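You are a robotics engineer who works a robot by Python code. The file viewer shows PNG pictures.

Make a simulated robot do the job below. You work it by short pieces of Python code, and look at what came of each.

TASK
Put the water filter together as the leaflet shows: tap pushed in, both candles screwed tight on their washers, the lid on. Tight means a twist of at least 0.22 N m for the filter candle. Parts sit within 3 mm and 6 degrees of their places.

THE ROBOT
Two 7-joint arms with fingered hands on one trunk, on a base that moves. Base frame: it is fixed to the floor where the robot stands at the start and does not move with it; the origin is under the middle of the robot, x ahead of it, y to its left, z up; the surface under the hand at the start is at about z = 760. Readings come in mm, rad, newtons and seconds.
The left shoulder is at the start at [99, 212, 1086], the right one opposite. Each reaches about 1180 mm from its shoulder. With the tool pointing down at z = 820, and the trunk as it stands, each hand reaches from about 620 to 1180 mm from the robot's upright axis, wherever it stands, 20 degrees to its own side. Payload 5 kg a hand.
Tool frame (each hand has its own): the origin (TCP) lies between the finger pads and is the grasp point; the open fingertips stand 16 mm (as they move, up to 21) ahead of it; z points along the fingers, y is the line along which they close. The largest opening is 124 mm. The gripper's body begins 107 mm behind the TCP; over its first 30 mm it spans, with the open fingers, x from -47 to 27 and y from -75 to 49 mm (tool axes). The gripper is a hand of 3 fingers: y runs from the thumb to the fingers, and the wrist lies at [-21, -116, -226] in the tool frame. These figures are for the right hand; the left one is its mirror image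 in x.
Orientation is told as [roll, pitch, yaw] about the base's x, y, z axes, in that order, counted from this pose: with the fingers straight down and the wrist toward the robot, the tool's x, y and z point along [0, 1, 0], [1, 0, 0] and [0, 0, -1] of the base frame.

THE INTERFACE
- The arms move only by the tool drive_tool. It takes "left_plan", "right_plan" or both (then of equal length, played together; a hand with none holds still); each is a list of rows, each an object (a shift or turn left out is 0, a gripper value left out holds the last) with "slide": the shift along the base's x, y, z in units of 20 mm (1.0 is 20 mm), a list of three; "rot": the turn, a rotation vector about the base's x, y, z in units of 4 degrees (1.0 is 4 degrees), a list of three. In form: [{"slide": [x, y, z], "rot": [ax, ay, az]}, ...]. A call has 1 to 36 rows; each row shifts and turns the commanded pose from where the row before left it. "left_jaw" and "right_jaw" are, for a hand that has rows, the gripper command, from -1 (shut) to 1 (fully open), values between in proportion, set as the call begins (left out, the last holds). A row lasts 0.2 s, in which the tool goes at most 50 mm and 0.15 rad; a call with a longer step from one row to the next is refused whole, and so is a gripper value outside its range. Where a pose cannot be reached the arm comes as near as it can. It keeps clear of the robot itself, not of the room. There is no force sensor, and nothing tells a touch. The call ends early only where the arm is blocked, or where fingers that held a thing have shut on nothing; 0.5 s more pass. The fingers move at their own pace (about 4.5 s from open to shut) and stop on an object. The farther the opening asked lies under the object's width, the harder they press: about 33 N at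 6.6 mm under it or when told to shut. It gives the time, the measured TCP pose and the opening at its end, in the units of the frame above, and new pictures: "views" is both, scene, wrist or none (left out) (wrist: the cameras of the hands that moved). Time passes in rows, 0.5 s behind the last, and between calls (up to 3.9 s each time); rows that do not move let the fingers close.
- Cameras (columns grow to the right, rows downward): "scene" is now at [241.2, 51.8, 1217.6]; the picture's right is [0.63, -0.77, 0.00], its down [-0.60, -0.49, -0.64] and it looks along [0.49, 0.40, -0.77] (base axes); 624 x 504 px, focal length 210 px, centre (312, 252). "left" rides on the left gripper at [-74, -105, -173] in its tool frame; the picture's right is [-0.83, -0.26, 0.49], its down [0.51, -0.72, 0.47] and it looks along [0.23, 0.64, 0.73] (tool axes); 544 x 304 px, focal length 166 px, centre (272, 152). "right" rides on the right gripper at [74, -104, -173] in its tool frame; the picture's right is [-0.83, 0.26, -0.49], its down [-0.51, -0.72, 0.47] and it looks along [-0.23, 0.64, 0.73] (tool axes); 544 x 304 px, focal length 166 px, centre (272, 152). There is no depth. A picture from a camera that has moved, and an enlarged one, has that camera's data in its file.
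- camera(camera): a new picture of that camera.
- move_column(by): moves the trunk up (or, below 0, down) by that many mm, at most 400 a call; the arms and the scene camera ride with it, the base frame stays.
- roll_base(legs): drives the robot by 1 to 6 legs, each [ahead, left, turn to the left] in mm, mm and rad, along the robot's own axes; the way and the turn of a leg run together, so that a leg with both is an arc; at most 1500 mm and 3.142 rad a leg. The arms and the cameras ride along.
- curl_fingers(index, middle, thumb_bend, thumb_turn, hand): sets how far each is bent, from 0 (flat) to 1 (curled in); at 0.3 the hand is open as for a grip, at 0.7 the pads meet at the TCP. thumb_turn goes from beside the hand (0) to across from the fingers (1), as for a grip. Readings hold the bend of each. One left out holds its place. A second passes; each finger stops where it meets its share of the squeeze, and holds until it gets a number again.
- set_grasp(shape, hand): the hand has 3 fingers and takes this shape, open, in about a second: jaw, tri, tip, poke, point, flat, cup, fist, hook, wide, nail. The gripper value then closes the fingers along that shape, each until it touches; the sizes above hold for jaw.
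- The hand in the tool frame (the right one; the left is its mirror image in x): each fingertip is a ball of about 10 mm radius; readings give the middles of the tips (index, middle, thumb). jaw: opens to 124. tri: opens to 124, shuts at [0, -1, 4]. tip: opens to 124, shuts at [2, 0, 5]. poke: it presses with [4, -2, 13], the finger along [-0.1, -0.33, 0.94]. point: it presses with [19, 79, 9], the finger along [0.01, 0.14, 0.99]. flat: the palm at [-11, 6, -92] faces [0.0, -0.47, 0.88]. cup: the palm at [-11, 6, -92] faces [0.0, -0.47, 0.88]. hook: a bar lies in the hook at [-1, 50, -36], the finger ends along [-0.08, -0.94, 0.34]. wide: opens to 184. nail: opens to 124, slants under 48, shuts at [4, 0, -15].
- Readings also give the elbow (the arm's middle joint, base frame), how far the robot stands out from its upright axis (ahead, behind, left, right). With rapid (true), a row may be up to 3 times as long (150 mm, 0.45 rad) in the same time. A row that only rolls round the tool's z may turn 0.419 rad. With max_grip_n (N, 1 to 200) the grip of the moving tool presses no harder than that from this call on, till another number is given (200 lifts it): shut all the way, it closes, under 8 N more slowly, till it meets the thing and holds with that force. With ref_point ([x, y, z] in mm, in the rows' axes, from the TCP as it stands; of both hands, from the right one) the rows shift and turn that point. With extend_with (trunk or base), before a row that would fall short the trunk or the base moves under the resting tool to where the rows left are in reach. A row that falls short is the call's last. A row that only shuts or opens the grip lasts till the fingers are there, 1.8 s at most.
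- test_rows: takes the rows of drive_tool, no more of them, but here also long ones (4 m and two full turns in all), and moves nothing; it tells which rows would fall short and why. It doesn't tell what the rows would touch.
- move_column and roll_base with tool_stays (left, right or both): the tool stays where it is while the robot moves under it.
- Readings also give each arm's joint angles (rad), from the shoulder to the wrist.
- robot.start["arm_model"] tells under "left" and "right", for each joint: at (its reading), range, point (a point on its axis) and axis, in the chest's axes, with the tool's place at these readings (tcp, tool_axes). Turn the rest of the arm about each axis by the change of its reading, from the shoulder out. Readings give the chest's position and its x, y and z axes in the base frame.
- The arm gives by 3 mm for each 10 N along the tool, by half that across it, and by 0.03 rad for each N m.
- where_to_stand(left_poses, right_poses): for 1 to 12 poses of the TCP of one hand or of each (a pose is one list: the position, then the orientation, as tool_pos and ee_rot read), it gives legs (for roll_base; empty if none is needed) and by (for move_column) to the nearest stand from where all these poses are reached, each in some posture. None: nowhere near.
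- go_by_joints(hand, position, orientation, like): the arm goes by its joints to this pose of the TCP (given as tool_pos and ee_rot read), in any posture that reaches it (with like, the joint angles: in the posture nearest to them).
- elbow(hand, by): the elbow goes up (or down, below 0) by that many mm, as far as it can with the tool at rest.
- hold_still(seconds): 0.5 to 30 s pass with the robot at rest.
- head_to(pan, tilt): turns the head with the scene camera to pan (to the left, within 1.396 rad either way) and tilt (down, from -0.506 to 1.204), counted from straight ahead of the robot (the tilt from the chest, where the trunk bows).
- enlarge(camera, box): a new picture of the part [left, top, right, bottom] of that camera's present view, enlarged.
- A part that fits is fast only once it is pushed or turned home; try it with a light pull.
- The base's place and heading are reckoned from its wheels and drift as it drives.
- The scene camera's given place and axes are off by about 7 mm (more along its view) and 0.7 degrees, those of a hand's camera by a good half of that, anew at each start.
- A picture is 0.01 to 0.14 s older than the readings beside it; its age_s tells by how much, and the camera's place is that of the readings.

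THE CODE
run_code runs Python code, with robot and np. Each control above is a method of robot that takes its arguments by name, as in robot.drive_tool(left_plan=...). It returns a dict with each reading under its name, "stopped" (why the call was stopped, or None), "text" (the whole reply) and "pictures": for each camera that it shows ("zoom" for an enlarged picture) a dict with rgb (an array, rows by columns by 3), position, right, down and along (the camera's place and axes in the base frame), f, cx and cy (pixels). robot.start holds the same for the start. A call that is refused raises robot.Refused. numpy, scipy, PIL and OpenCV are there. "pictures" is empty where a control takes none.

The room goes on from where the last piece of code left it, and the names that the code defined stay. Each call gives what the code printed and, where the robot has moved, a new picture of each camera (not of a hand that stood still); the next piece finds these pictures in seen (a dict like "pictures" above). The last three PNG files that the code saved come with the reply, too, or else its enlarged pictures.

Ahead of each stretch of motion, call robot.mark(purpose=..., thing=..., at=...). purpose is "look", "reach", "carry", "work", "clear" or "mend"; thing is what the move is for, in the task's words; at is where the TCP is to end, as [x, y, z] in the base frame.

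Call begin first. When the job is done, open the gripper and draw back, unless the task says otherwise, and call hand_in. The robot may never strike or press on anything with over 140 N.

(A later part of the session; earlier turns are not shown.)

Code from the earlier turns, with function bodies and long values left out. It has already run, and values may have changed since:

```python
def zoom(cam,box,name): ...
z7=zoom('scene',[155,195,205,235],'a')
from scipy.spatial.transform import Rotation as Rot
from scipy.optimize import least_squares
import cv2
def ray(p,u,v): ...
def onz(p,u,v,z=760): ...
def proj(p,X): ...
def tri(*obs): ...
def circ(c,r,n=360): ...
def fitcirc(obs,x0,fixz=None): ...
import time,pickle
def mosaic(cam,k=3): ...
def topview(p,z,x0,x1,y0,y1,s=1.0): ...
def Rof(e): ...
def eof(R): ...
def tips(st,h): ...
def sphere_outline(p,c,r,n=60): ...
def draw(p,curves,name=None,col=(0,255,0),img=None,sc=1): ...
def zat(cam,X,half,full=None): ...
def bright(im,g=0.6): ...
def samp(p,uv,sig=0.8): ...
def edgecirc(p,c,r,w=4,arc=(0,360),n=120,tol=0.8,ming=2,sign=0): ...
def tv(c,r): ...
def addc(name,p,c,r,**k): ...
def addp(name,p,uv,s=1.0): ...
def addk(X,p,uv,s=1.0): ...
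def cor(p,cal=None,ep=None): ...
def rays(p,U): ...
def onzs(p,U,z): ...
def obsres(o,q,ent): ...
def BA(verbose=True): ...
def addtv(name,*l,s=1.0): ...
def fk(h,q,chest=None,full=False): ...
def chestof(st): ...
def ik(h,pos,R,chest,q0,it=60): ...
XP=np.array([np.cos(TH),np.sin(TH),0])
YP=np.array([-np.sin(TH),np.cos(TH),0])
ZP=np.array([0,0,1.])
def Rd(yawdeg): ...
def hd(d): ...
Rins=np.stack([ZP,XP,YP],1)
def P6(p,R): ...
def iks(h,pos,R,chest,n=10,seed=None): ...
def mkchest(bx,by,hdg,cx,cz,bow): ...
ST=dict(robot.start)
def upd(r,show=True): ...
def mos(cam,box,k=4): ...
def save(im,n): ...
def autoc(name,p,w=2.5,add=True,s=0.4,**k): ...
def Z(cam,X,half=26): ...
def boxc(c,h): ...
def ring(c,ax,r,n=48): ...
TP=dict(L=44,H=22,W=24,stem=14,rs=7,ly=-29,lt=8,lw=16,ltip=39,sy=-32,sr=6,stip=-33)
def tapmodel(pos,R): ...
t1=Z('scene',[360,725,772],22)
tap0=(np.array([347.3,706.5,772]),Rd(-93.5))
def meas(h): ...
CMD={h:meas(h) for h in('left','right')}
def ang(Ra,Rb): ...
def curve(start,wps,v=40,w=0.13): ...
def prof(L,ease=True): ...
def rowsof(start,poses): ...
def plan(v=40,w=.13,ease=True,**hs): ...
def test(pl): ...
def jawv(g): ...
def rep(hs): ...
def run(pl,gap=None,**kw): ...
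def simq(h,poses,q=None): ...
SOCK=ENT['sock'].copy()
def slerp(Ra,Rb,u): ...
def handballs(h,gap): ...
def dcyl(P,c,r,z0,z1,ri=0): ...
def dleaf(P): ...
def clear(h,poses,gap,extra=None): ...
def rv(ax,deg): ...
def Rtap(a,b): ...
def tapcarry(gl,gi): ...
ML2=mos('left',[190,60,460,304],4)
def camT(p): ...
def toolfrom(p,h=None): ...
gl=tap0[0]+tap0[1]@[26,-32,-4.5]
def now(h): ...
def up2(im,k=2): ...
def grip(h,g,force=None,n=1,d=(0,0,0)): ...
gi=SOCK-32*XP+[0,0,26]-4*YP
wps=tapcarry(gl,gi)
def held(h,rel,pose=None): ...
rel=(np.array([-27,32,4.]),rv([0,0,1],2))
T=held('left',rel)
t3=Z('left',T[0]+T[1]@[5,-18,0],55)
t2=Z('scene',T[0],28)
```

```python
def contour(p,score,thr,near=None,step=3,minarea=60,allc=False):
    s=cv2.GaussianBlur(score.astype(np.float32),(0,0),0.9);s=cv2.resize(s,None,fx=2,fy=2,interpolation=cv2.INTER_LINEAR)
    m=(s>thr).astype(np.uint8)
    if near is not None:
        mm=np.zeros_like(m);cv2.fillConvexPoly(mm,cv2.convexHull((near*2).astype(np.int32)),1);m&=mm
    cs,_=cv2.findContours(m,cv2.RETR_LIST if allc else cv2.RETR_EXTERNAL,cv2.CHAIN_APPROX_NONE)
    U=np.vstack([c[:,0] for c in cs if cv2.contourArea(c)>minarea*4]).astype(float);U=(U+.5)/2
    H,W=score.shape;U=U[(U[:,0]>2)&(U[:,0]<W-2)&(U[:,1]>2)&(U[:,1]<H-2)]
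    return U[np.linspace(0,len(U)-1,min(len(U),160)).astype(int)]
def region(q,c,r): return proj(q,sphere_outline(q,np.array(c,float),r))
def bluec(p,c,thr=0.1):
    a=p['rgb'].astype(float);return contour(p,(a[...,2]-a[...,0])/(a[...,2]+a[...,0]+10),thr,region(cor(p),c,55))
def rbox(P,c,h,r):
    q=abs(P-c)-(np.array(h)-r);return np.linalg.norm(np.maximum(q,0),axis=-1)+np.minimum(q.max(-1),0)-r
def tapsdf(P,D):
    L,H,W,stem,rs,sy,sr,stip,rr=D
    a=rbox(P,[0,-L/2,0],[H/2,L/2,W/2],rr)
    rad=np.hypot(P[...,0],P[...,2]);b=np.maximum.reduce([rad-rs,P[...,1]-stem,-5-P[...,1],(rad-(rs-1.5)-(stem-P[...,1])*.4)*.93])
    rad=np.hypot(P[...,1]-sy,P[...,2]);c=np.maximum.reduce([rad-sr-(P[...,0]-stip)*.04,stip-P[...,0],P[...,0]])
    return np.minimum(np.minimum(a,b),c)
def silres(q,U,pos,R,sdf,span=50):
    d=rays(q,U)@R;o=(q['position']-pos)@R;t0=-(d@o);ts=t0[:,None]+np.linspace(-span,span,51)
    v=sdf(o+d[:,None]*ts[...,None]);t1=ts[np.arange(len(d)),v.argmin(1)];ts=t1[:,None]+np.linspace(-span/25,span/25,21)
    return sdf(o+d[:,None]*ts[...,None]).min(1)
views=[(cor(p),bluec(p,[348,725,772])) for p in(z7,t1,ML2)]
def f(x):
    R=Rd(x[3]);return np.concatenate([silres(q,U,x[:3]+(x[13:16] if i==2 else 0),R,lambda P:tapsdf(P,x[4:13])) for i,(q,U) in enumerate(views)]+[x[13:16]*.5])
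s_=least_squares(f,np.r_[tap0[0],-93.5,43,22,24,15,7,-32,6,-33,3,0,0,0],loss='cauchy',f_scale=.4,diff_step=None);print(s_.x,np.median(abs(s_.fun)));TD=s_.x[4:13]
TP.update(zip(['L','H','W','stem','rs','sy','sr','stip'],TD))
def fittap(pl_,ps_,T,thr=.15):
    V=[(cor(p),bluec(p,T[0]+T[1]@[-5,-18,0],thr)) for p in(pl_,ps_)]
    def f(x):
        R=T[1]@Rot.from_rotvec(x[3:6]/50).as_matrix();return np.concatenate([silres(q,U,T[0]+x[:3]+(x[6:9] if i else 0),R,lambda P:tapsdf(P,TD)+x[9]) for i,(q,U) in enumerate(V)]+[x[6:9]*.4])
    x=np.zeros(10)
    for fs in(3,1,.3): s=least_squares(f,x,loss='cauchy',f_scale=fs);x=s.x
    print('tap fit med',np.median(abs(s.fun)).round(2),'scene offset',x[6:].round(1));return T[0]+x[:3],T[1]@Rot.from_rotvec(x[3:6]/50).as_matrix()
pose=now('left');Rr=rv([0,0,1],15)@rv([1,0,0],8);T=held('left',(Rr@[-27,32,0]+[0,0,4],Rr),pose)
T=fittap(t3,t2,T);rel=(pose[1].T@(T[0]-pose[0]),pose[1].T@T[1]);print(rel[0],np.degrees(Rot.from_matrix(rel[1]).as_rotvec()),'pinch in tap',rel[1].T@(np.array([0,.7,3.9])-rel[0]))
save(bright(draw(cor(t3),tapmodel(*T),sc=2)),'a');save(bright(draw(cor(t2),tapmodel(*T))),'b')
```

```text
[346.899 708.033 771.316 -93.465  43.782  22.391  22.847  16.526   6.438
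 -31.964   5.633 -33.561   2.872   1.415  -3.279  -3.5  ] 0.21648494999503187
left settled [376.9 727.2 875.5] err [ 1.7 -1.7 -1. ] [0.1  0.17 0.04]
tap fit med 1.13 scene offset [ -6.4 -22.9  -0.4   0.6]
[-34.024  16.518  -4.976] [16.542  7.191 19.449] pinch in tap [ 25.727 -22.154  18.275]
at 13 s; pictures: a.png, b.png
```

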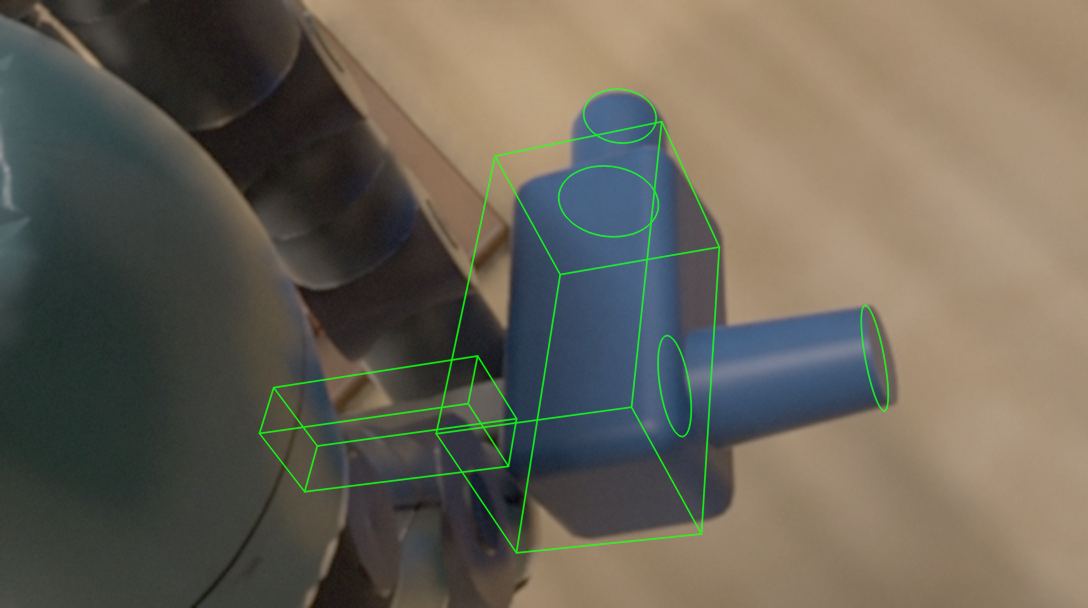

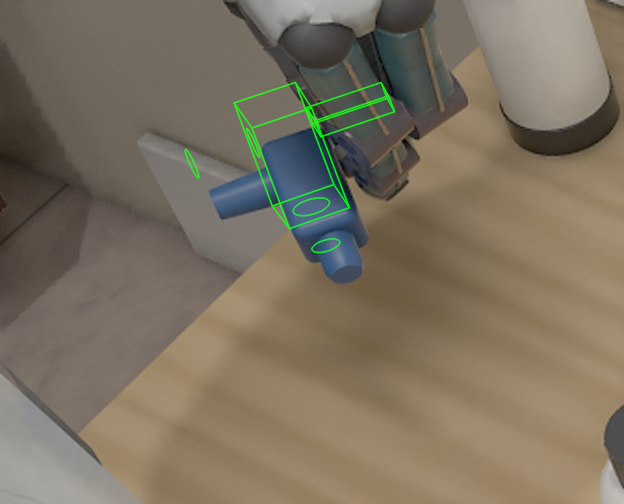

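```python
def fitT(V,T,sdf,pri=None,wofs=.4):
    def f(x):
        R=T[1]@Rot.from_rotvec(x[3:6]/50).as_matrix()
        r=np.concatenate([silres(q,U,T[0]+x[:3]+(x[6:9] if i else 0),R,sdf) for i,(q,U) in enumerate(V)])/.3
        return np.r_[np.sign(r)*np.sqrt(4*np.log1p(r*r/4)),x[6:9]*wofs,[] if pri is None else pri(T[0]+x[:3],R)]
    s=least_squares(f,np.zeros(9));x=s.x;sd=np.sqrt(np.diag(np.linalg.pinv(s.jac.T@s.jac)))
    print('fit med',(np.median(abs(s.fun))*.3).round(2),'2nd view offset',x[6:].round(1),'sd',sd[:6].round(1));return T[0]+x[:3],T[1]@Rot.from_rotvec(x[3:6]/50).as_matrix()
Ul=np.array([(572,160),(573,130),(585,105),(620,92),(650,103),(665,128),(666,148),(695,195),(720,235),(724,290),(725,320),(760,321),(820,313),(868,305),(888,335),(898,385),(885,407),(820,423),(760,439),(733,470),(731,500),(715,518),(650,529),(590,538),(560,525),(525,490),(503,450),(506,350),(511,260),(516,195),(530,180),(560,171)])/2
Us=np.array([(209,189),(235,179),(260,170),(212,205),(221,219),(250,210),(272,203),(263,150),(270,139),(295,132),(318,128),(290,235),(305,258),(317,262),(324,268),(335,281),(348,283),(362,272),(360,255),(368,238),(360,215)],float)
TD=np.array([44,23,24,16.5,6.7,-32,5.8,-34,3]);TP.update(zip(['L','H','W','stem','rs','sy','sr','stip'],TD))
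T=held('left',(Rr@[-27,32,0]+[0,0,4],Rr),pose)
T=fitT([(cor(t3),Ul),(cor(t2),Us)],T,lambda P:tapsdf(P,TD));rel=(pose[1].T@(T[0]-pose[0]),pose[1].T@T[1]);print(rel[0],np.degrees(Rot.from_matrix(rel[1]).as_rotvec()),'pinch in tap',rel[1].T@(np.array([0,.7,3.9])-rel[0]))
save(bright(draw(cor(t3),tapmodel(*T),sc=2)),'a');save(bright(draw(cor(t2),tapmodel(*T))),'b')
```

```text
fit med 0.12 2nd view offset [-1.8  0.3  1.7] sd [0.1 0.3 0.6 0.4 0.4 0.2]
[-32.074  25.004   8.839] [ 8.317  2.886 17.579] pinch in tap [ 23.274 -33.191   0.683]
at 13 s; pictures: a.png, b.png
```

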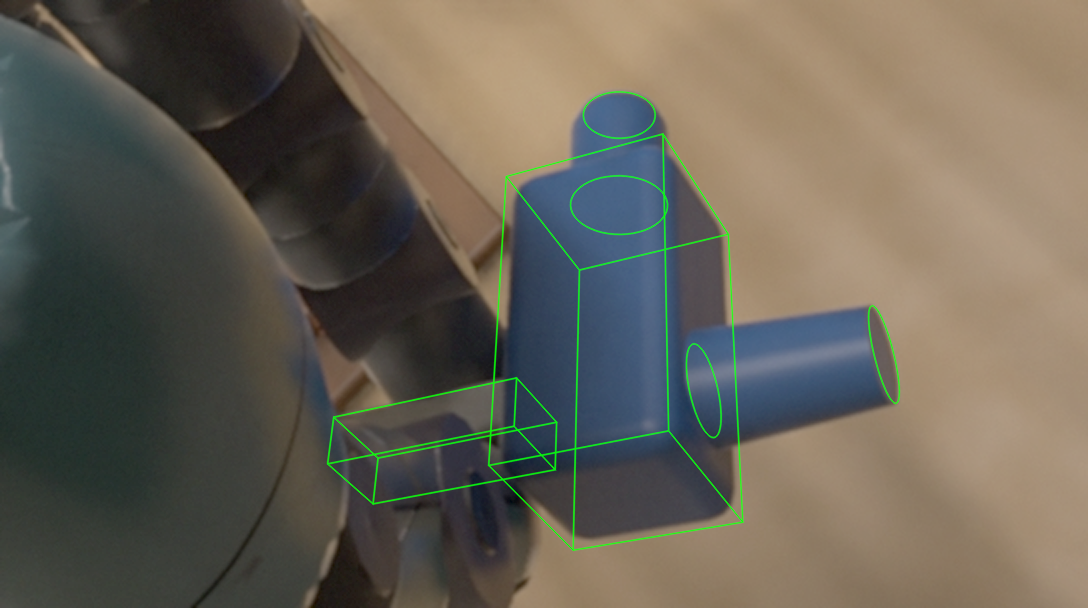

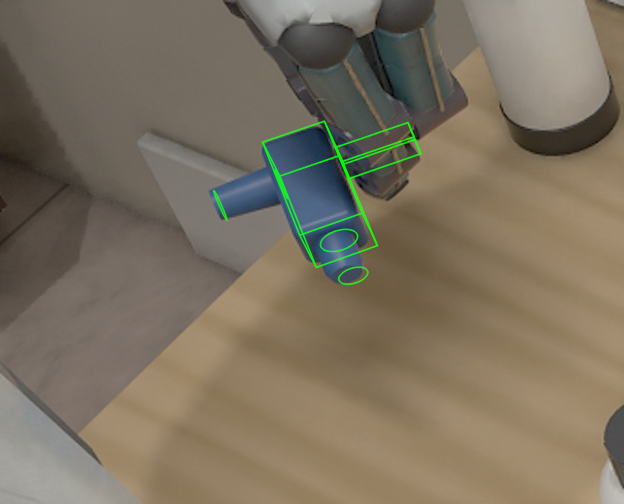

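```python
def toolfor(T,rel):
    R=T[1]@rel[1].T;return T[0]-R@rel[0],R
gi,Ri=toolfor((SOCK,Rins),rel);print(gi,eof(Ri),'wrist',gi+Ri@[21,-116,-226],'cam',gi+Ri@[-74,-105,-173])
tapx=[(rel[0]+rel[1]@c,r_) for c,r_ in[([0,-11,0],16),([0,-33,0],16),([-28,-32,0],8),([0,10,0],8)]]
def dR(u): return slerp(np.eye(3),rel[1].T,u)
wps=[(np.array([368,550,968]),Rtap(.55,.08)@dR(.2)),(np.array([345,405,925]),Rtap(.92,.5)@dR(.6)),(gi-27*XP,Ri)]
pl=plan(left=wps);clear('left',pl['left'],8,tapx);clear('left',[(gi,Ri)],30);print(len(pl['left']));test({'left':pl['left']+[(gi,Ri)]})
```

```text
[369.951 320.436 842.168] [ 1.542 -0.309  0.104] wrist [275.178  83.989 833.023] cam [309.585 138.115 744.471]
left clearance {'crock': (16, 'row', 14, 'ball', 10), 'cA': (34, 'row', 7, 'ball', 22), 'lid': (58, 'row', 22, 'ball', 13), 'table': (23, 'row', 22, 'ball', 21)}
left clearance {'crock': (9, 'row', 0, 'ball', 7), 'lid': (47, 'row', 0, 'ball', 13), 'table': (39, 'row', 0, 'ball', 17)}
23
left hand would fall short: row 11, 12, 13, 14 (row 11: joint 4 at its end (1 is at the shoulder); short by 19.0 mm and 0.122 rad; another posture of the arm reaches the last pose; with extend_with the robot looks for a place from which the rows are in reach)
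left fingertips at the last pose, as now bent (base frame): [[380.0, 326.0, 844.0], [369.0, 249.0, 857.0], [359.0, 321.0, 843.0]]
at 13 s; pictures: scene
```

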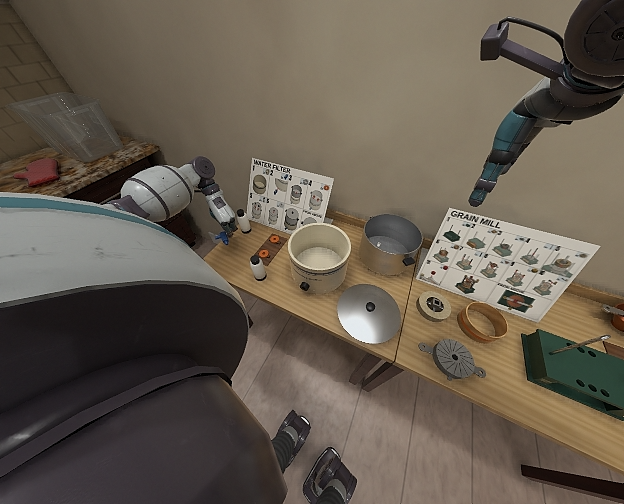

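```python
def ok(pl): return 'every row is in reach' in test(pl)['text']
wps=[(np.array([378,555,965]),Rtap(.57,.0)),(np.array([347,408,922]),Rtap(.95,.45)@dR(.15)),(gi-27*XP,Ri)]
pl=plan(left=wps);clear('left',pl['left'],8,tapx);print(len(pl['left']))
if ok({'left':pl['left']+[(gi,Ri)]}):
    robot.mark(purpose='carry',thing='tap',at=[float(v) for v in gi])
    r=run(pl);pose=now('left');T=held('left',rel,pose)
    t3=Z('left',SOCK-30*XP,62);t2=Z('scene',SOCK-30*XP,26)
    def sockm(S): return [c@Rins.T+S for c in(ring([0,0,0],1,16.5),ring([0,0,0],1,7),ring([0,18,0],1,16.5))]
    save(bright(draw(cor(t3),tapmodel(*T)+sockm(SOCK),sc=2)),'a');save(np.hstack([bright(t2['rgb']),bright(draw(cor(t2),tapmodel(*T)+sockm(SOCK)))]),'b');save(bright(up2(t3['rgb'])),'c')
```

```text
left clearance {'crock': (13, 'row', 15, 'ball', 10), 'cA': (32, 'row', 8, 'ball', 22), 'lid': (58, 'row', 24, 'ball', 13), 'table': (23, 'row', 24, 'ball', 21)}
25
left hand would fall short: row 16, 17, 18, 19, 20, 21, 22, 23, 24 (row 16: joint 3, 6 at its end (1 is at the shoulder); short by 15.0 mm and 0.122 rad; another posture of the arm reaches the last pose; with extend_with the robot looks for a place from which the rows are in reach)
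left fingertips at the last pose, as now bent (base frame): [[380.0, 326.0, 844.0], [369.0, 249.0, 857.0], [359.0, 321.0, 843.0]]
at 13 s; pictures: scene
```

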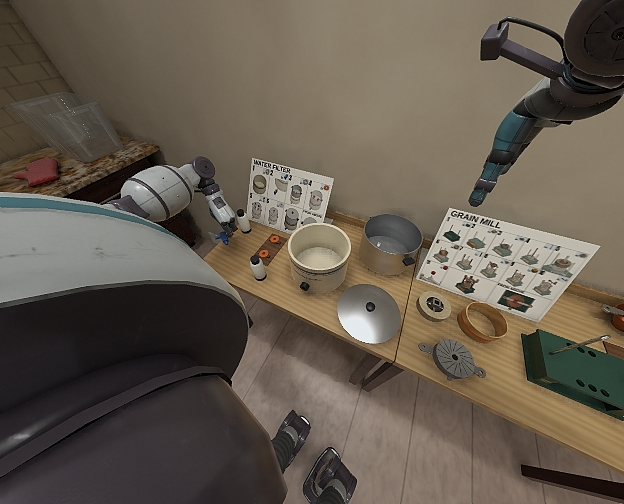

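```python
import itertools
def qt(pl): return robot.test_rows(**{h+'_plan':rowsof(CMD[h],ps) for h,ps in pl.items()})['text'].split('\n')[0]
t=time.time()
for a1,b1,b2,d2 in itertools.product((.55,.68),(.05,.12,.2),(.45,.6),(0,)):
    wps=[(np.array([378,550,962]),Rtap(a1,b1)),(np.array([346,408,920]),Rtap(.96,b2)@dR(d2)),(gi-27*XP,Ri)]
    pl=plan(left=wps);print(a1,b1,b2,d2,qt({'left':pl['left']+[(gi,Ri)]})[:150])
print(time.time()-t)
```

```text
0.55 0.05 0.45 0 left hand would fall short: row 14, 15, 16, 17, 18, 19, 20, 21, 22, 23, 24 (row 14: joint 1, 2 at its end (1 is at the shoulder); short by 18.0 mm and
0.55 0.05 0.6 0 every row is in reach
0.55 0.12 0.45 0 every row is in reach
0.55 0.12 0.6 0 every row is in reach
0.55 0.2 0.45 0 every row is in reach
0.55 0.2 0.6 0 every row is in reach
0.68 0.05 0.45 0 left hand would fall short: row 16, 17, 18, 19, 20, 21, 22, 23, 24 (row 16: joint 3, 6 at its end (1 is at the shoulder); short by 14.0 mm and 0.122 r
0.68 0.05 0.6 0 every row is in reach
0.68 0.12 0.45 0 every row is in reach
0.68 0.12 0.6 0 every row is in reach
0.68 0.2 0.45 0 every row is in reach
0.68 0.2 0.6 0 every row is in reach
3.3807027339935303
at 13 s; pictures: scene
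```

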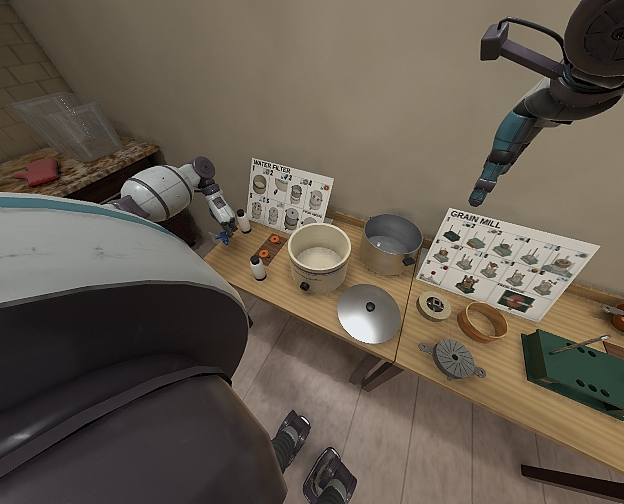

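```python
wps=[(np.array([378,550,962]),Rtap(.62,.18)),(np.array([344,408,920]),Rtap(.96,.6)),(gi-27*XP,Ri)]
pl=plan(left=wps);clear('left',pl['left'],8,tapx);print(len(pl['left']))
def sockm(S): return [c@Rins.T+S for c in(ring([0,0,0],1,16.5),ring([0,0,0],1,7),ring([0,18,0],1,16.5))]
def looktap():
    global pose,T,t3,t2
    pose=now('left');T=held('left',rel,pose)
    t3=Z('left',SOCK-25*XP,62);t2=Z('scene',SOCK-25*XP,26)
    save(bright(draw(cor(t3),tapmodel(*T)+sockm(SOCK),sc=2)),'a');save(np.hstack([bright(t2['rgb']),bright(draw(cor(t2),tapmodel(*T)+sockm(SOCK)))]),'b');save(bright(up2(t3['rgb'])),'c')
if ok({'left':pl['left']+[(gi,Ri)]}):
    robot.mark(purpose='carry',thing='tap',at=[float(v) for v in gi])
    r=run(pl);looktap()
```

```text
left clearance {'crock': (11, 'row', 15, 'ball', 10), 'cA': (22, 'row', 9, 'ball', 22), 'lid': (58, 'row', 22, 'ball', 13), 'table': (23, 'row', 22, 'ball', 21)}
23
every row is in reach
left fingertips at the last pose, as now bent (base frame): [[381.0, 326.0, 844.0], [369.0, 249.0, 857.0], [359.0, 321.0, 843.0]]
["left joints allow a turn about the tool's z of: [1.745, -1.222]"]
t 17.7 chest [8.8, -0.7, 1356.5]
left [346.7 315.2 843.1] err [2.9 1.3 0.9] roterr [-0.07  0.07 -0.43] gap 4.4 tips [[-4.5, 10.9, 4.7], [13.2, -3.0, -70.3], [-1.5, -9.9, 3.2]] 
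   q [-0.099, 0.332, -0.604, 1.946, -1.651, -1.721, 0.332] elbow [-94.3, 348.5, 910.8]
left settled [345.8 312.6 842.5] err [ 2.1 -1.2  0.3] [-0.24  0.1  -0.29]
at 18 s; pictures: scene, left, a.png, b.png, c.png
```

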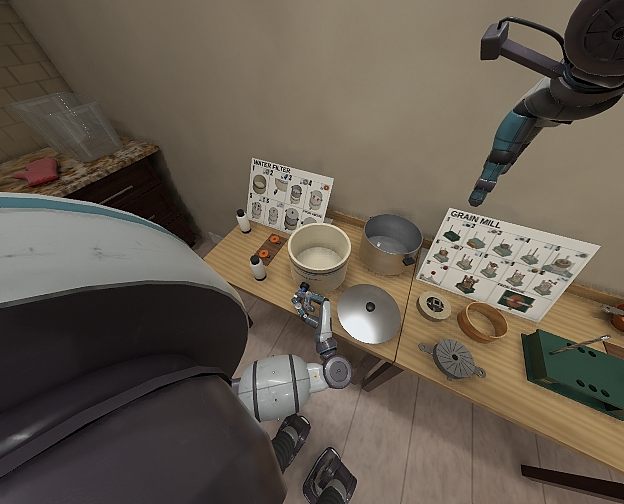

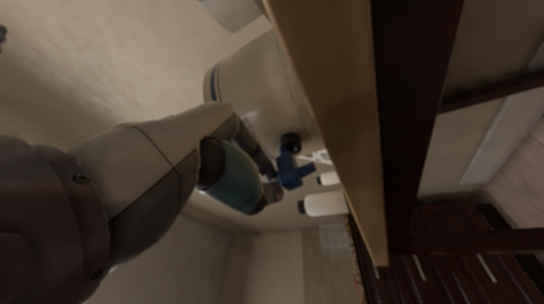

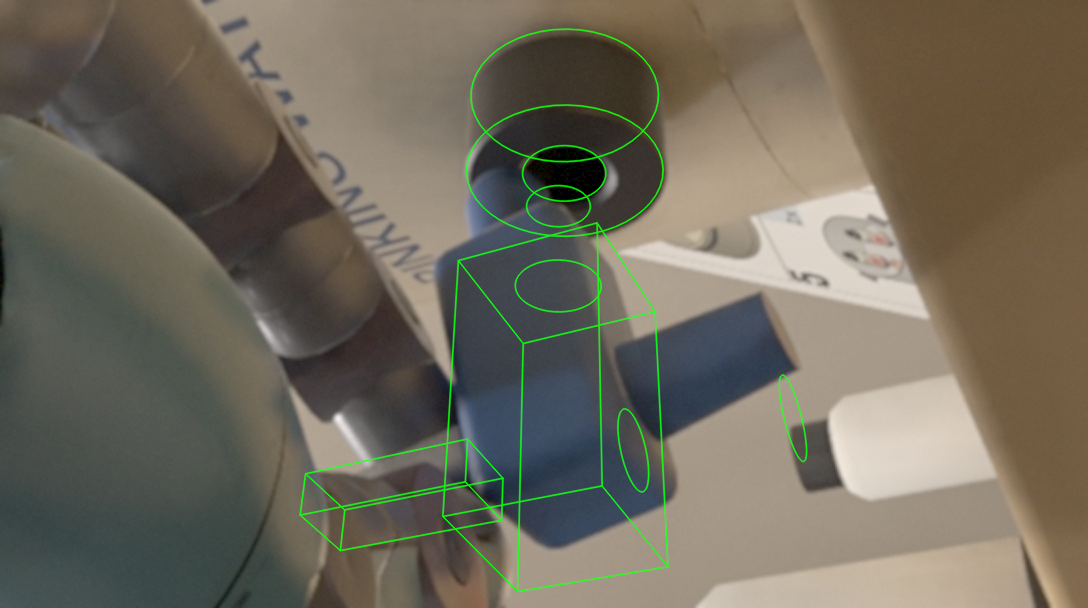

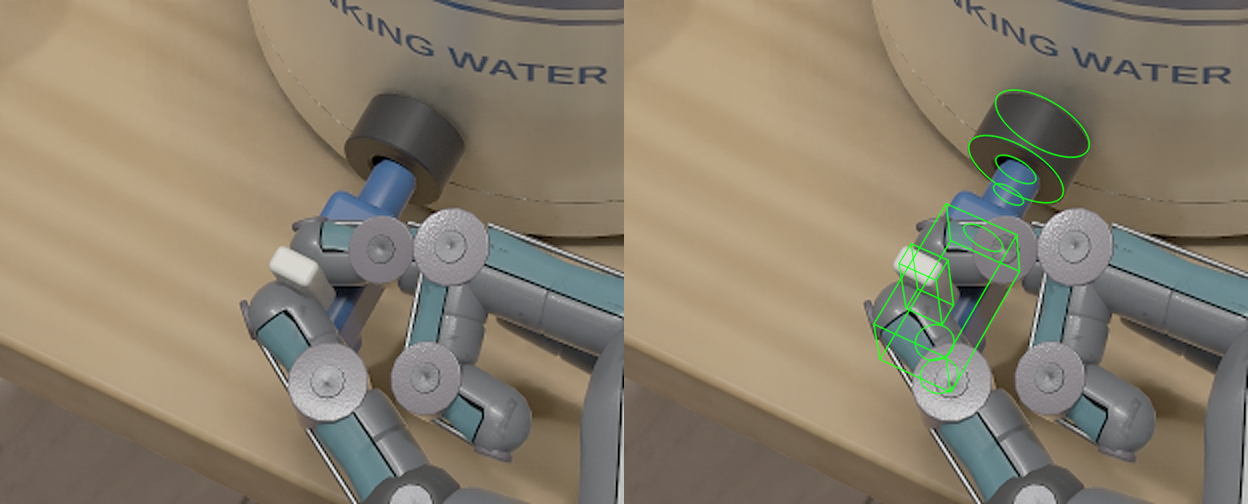

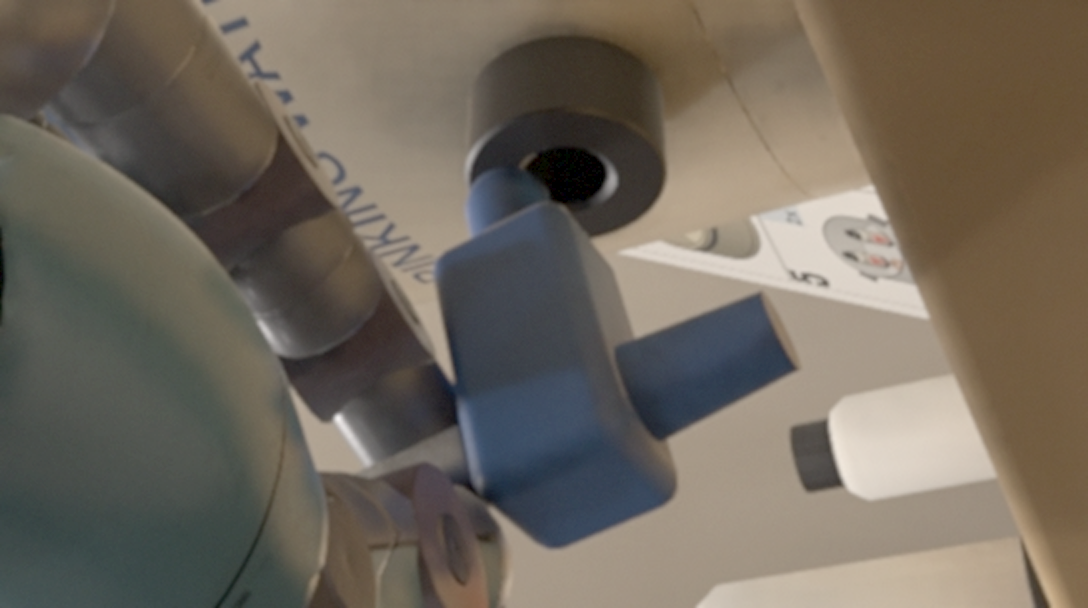

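```python
Ul=np.array([(471,235),(468,205),(477,180),(500,168),(530,173),(548,195),(562,205),(590,240),(612,272),(632,335),(680,324),(720,309),(762,293),(785,328),(800,366),(750,394),(700,420),(668,437),(676,470),(672,497),(620,521),(560,547),(540,541),(500,512),(472,485),(457,400),(445,325),(436,268),(448,251)])/2
Us=np.array([(360,192),(372,170),(392,160),(412,170),(414,188),(400,212),(320,215),(331,196),(343,191),(357,197),(383,288),(365,325)],float)
Rr=rv([0,0,1],4)@rv([1,0,0],4);T=held('left',(Rr@[-23.3,33,-.7]+[-3,.5,4],Rr),pose)
T=fitT([(cor(t3),Ul),(cor(t2),Us)],T,lambda P:tapsdf(P,TD));rel=(pose[1].T@(T[0]-pose[0]),pose[1].T@T[1]);print(rel[0],np.degrees(Rot.from_matrix(rel[1]).as_rotvec()),'pinch in tap',rel[1].T@(np.array([-3,.5,4])-rel[0]))
def taperr(T): print('shoulder (up,in,left)',Rins.T@(T[0]-SOCK),'tip',Rins.T@(T[0]+T[1][:,1]*16.5-SOCK),'rot',np.degrees(Rot.from_matrix(Rins.T@T[1]).as_rotvec()))
taperr(T);print(tri((cor(t3),567/2,175/2),(cor(t2),392,171)),SOCK)
save(bright(draw(cor(t3),tapmodel(*T),sc=2)),'a');save(bright(draw(cor(t2),tapmodel(*T),sc=2))[150:850,400:1100],'b')
```

```text
fit med 0.15 2nd view offset [ 1.4  0.6 -0. ] sd [0.3 0.7 0.3 0.3 0.5 0.2]
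[-28.673  31.805   7.518] [5.425 1.106 5.702] pinch in tap [ 22.458 -33.869   0.039]
shoulder (up,in,left) [  5.531 -20.123  -3.935] tip [ 8.88  -3.988 -4.766] rot [ -3.157  -2.437 -11.651]
(array([402.305, 331.64 , 818.488]), [0.1, 0.1]) [402.6  331.81 819.  ]
at 18 s; pictures: a.png, b.png
```

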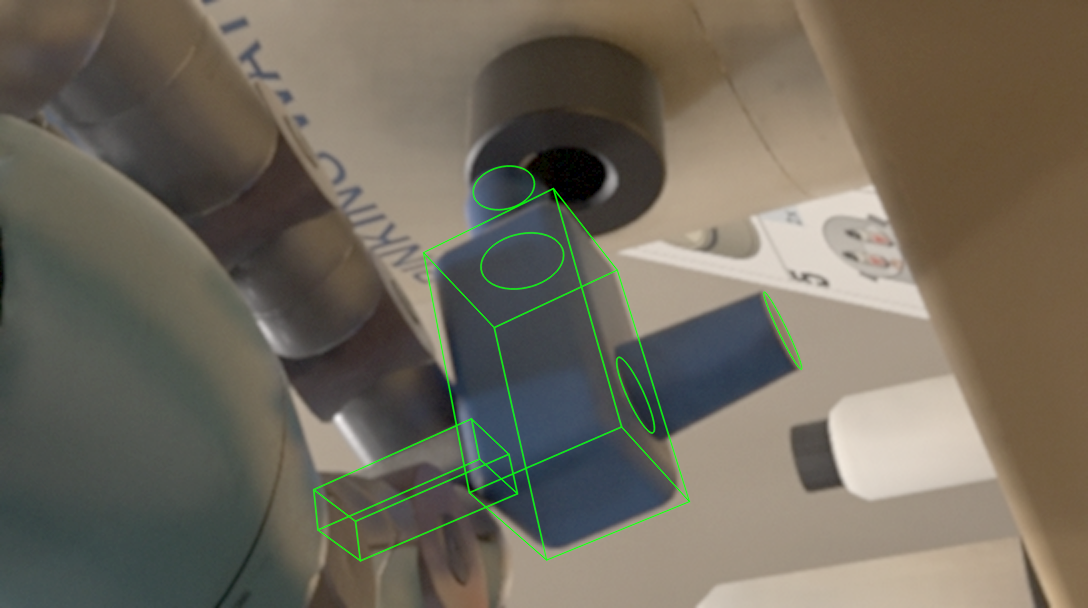

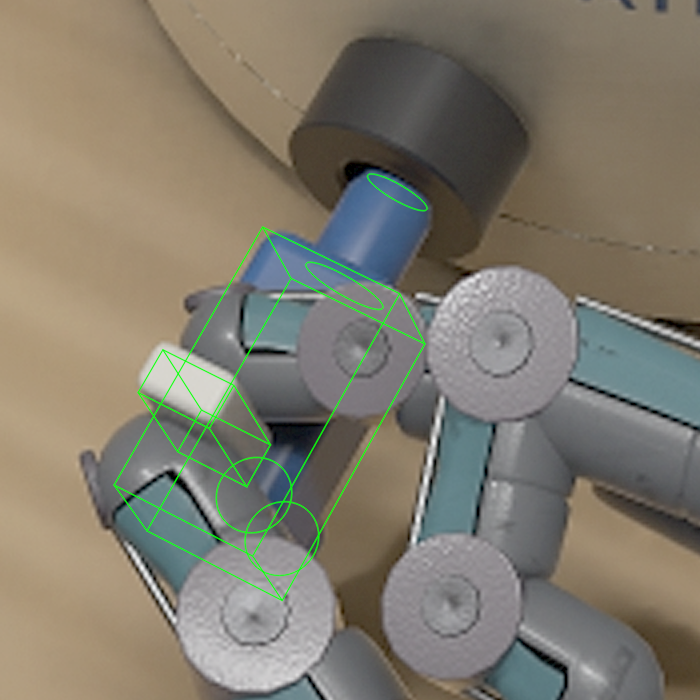

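```python
def corr(h,T,Tg):
    D=Tg[1]@T[1].T;p,R=CMD[h];return Tg[0]+D@(p-T[0]),D@R
SOCK=np.array([402.4,331.7,818.6])
r=run(plan(v=5,w=.06,left=[corr('left',T,(SOCK-19.5*XP,Rins))]));looktap()
```

```text
["left joints allow a turn about the tool's z of: [1.571, -1.222]"]
t 19.0 chest [8.7, -0.7, 1356.5]
left [350.3 315.5 845.1] err [ 2.  -0.3  0.9] roterr [-0.08  0.07 -0.1 ] gap 4.4 tips [[-4.5, 10.9, 4.7], [13.2, -3.0, -70.3], [-1.5, -9.9, 3.2]] 
   q [-0.091, 0.293, -0.564, 1.979, -1.562, -1.705, 0.103] elbow [-91.2, 332.2, 904.4]
left settled [349.2 313.4 846.2] err [ 0.9 -2.4  2. ] [-0.01  0.16 -0.01]
at 19 s; pictures: scene, left, a.png, b.png, c.png
```

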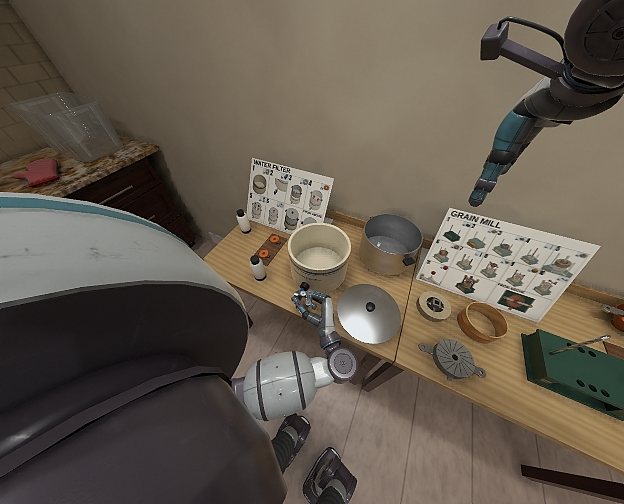

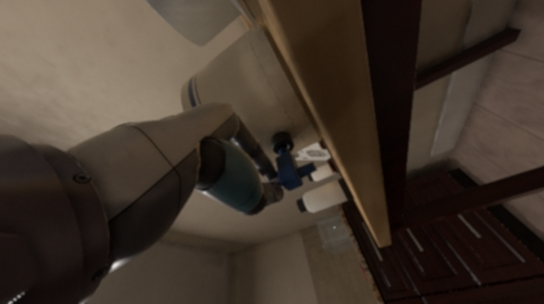

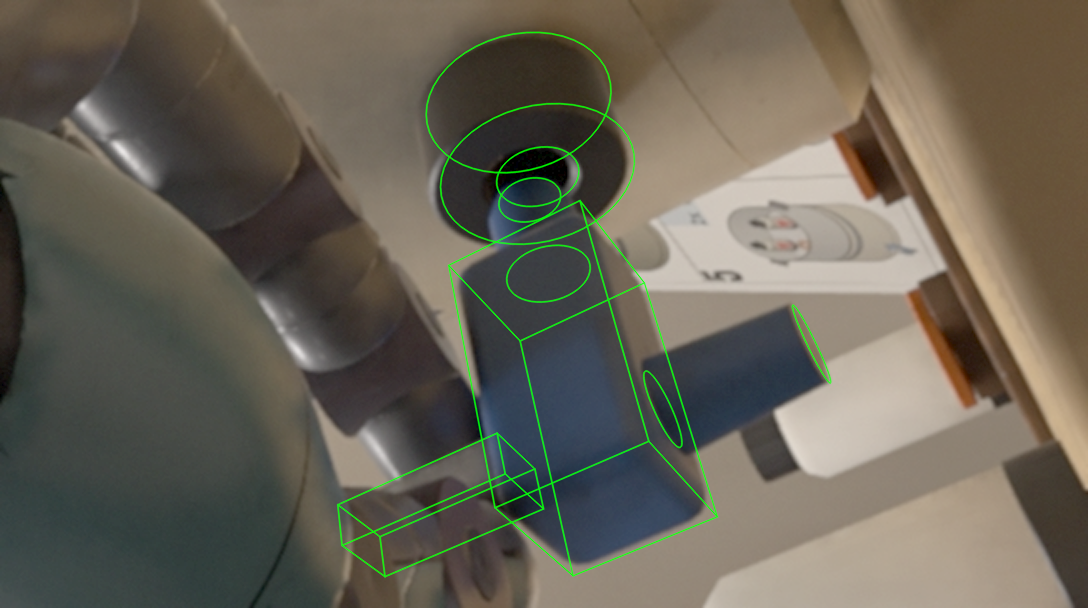

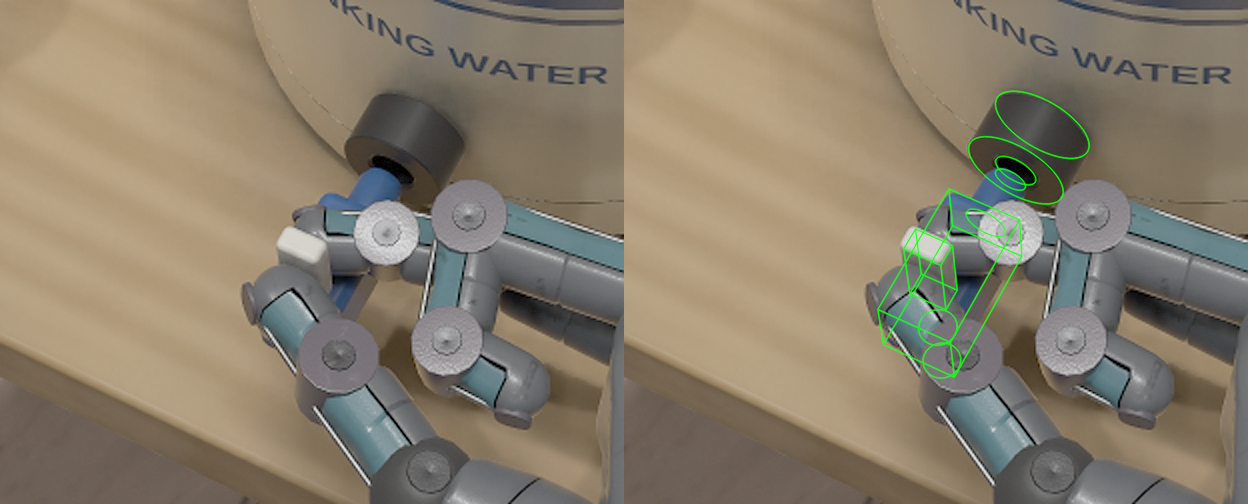

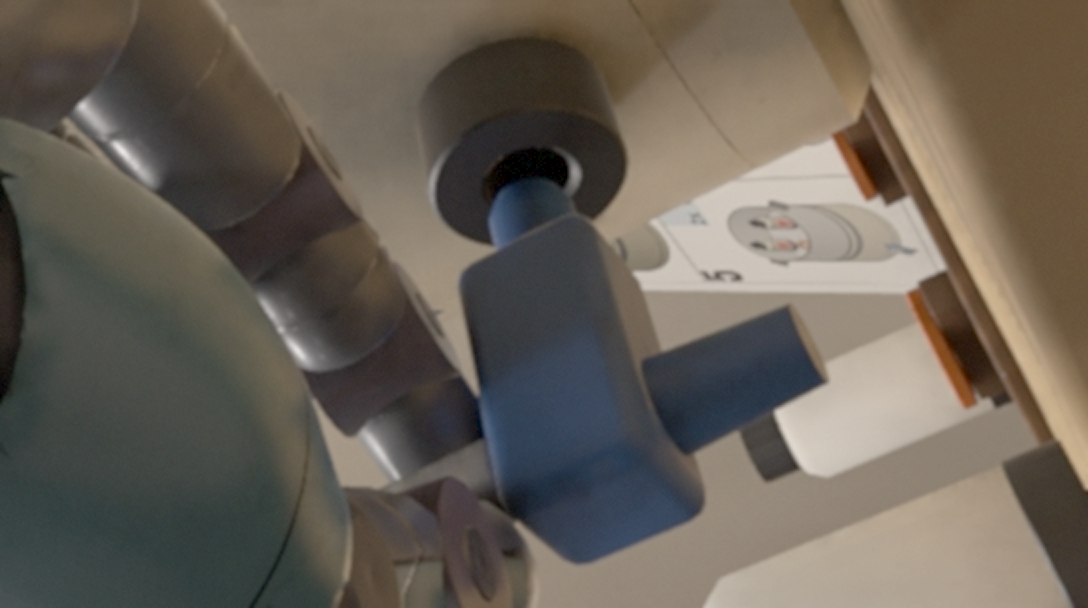

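```python
a=tri((cor(t3),529/2,179/2),(cor(t2),392,171));b=tri((cor(t3),530/2,199/2),(cor(t2),383,178));print(a,b,'tip (up,in,left)',Rins.T@(b[0]-a[0]));taperr(T)
save(bright(cv2.resize(t2['rgb'][80:240,300:480],None,fx=5,fy=5,interpolation=cv2.INTER_CUBIC)),'a')
```

```text
(array([402.116, 330.918, 819.872]), [0.3, 0.3]) (array([398.328, 330.948, 820.801]), [0.5, 0.5]) tip (up,in,left) [ 0.929 -3.666  0.952]
shoulder (up,in,left) [  2.164 -21.061  -0.681] tip [ 2.164 -4.562 -0.617] rot [0.221 0.302 0.002]
at 19 s; pictures: a.png
```

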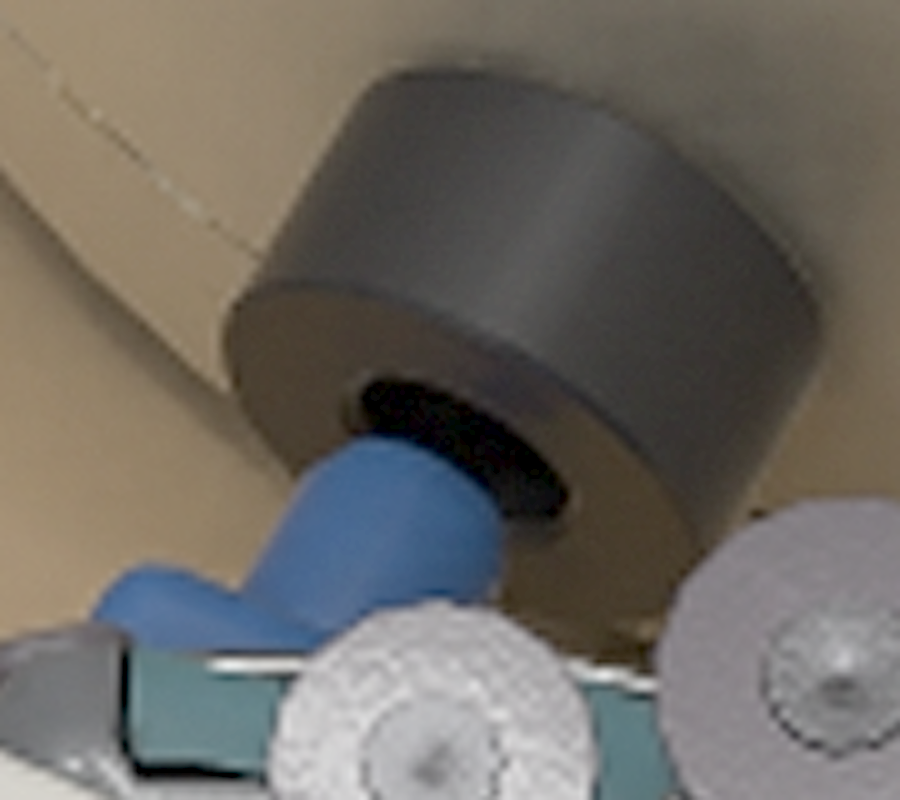

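```python
p,R=CMD['left'];p=p-.9*ZP-.9*YP
robot.mark(purpose='work',thing='tap',at=[float(v) for v in p+21*XP])
r=run({'left':[(p+d*XP,R) for d in(1,3,5.5,8,11,14)]});looktap()
```

```text
["left joints allow a turn about the tool's z of: [1.571, -1.396]"]
t 20.7 chest [8.5, -0.6, 1356.8]
left [361.7 317.6 845.6] err [-0.4 -0.7  2.3] roterr [-0.08  0.07 -0.1 ] gap 4.4 tips [[-4.5, 10.9, 4.7], [13.2, -3.0, -70.3], [-1.5, -9.9, 3.2]] 
   q [-0.066, 0.297, -0.564, 1.962, -1.543, -1.705, 0.099] elbow [-80.1, 334.2, 900.2]
left settled [361.9 316.3 845.2] err [-0.2 -2.   1.9] [-0.08  0.07 -0.09]
at 21 s; pictures: scene, left, a.png, b.png, c.png
```

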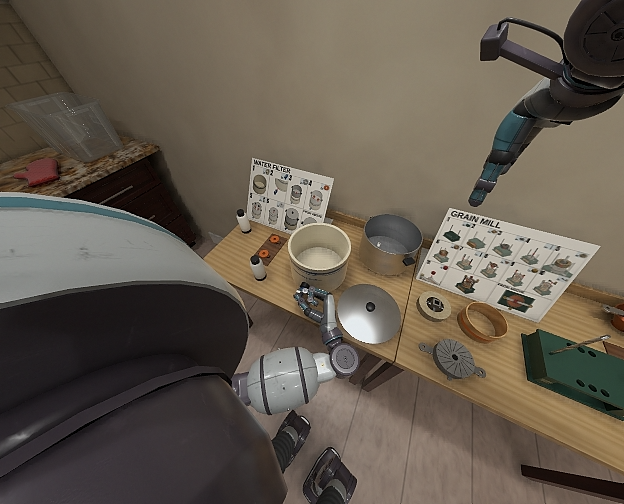

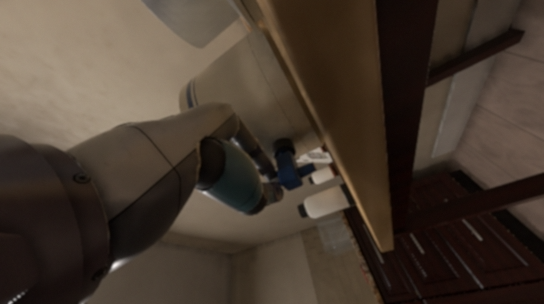

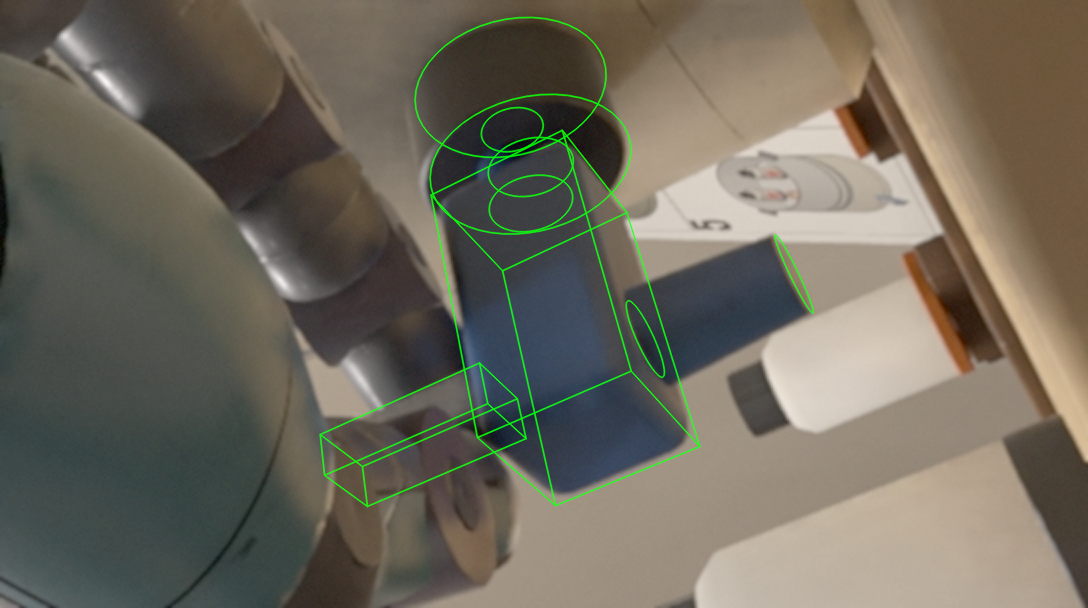

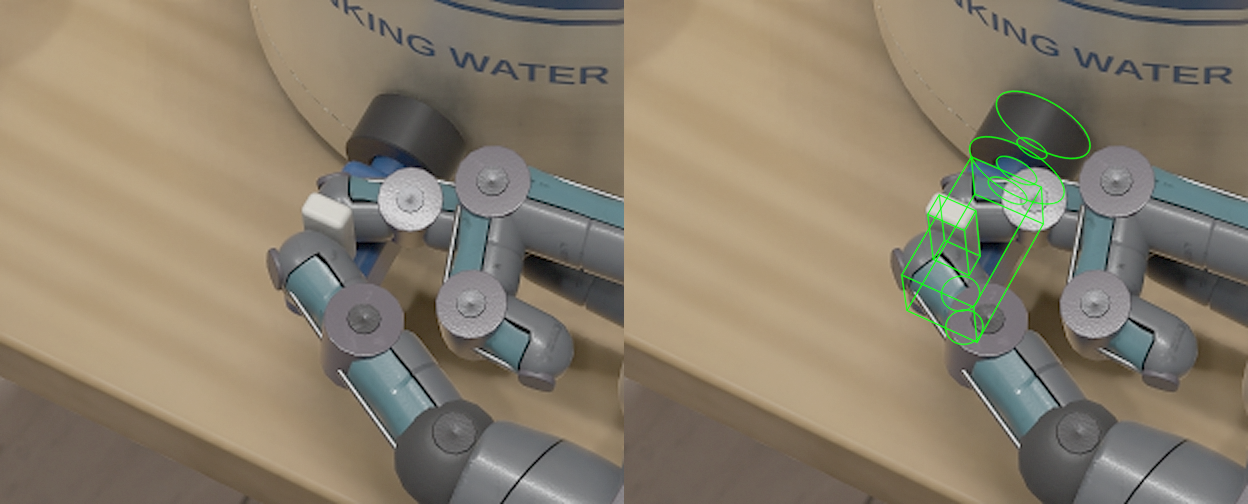

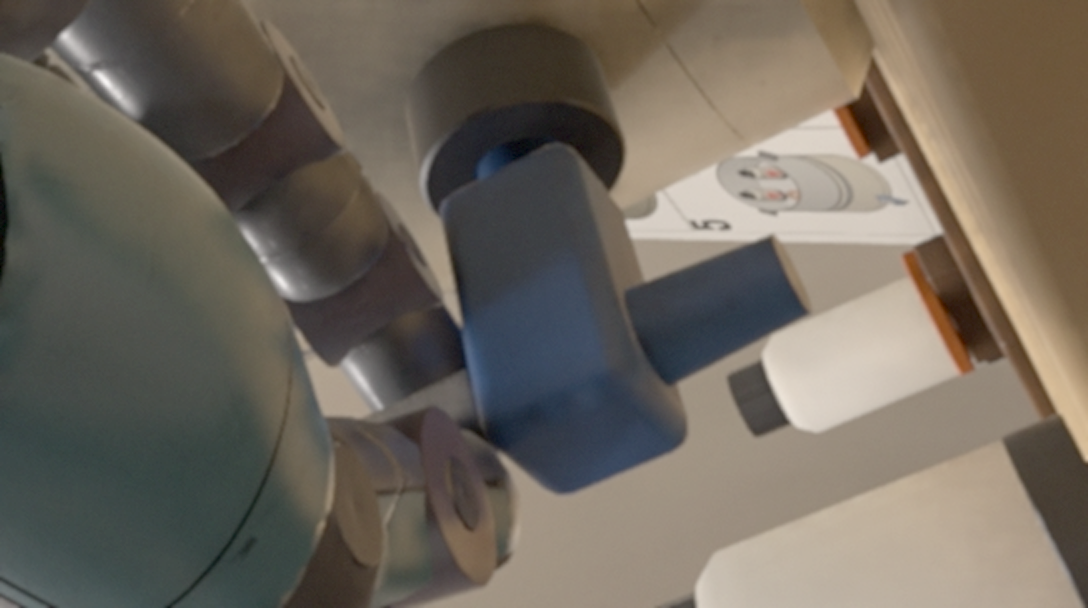

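```python
p,R=CMD['left'];t2prev=t2
r=run({'left':[(p+d*XP,R) for d in(2.5,5,7,8.5,10)]});looktap()
```

```text
["left joints allow a turn about the tool's z of: [1.571, -1.396]"]
t 21.9 chest [7.7, 0.2, 1356.5]
left [370.  320.4 844.6] err [-1.8 -0.4  1.3] roterr [-0.08  0.07  0.02] gap 3.3 tips [[-3.0, 8.6, 5.2], [13.2, -3.0, -70.3], [-0.8, -11.7, 4.4]] 
   q [-0.052, 0.293, -0.557, 1.951, -1.536, -1.698, 0.094] elbow [-72.9, 331.1, 901.5]
left settled [369.  319.1 844.6] err [-2.8 -1.7  1.3] [-0.02  0.16  0.19]
at 22 s; pictures: scene, left, a.png, b.png, c.png
```

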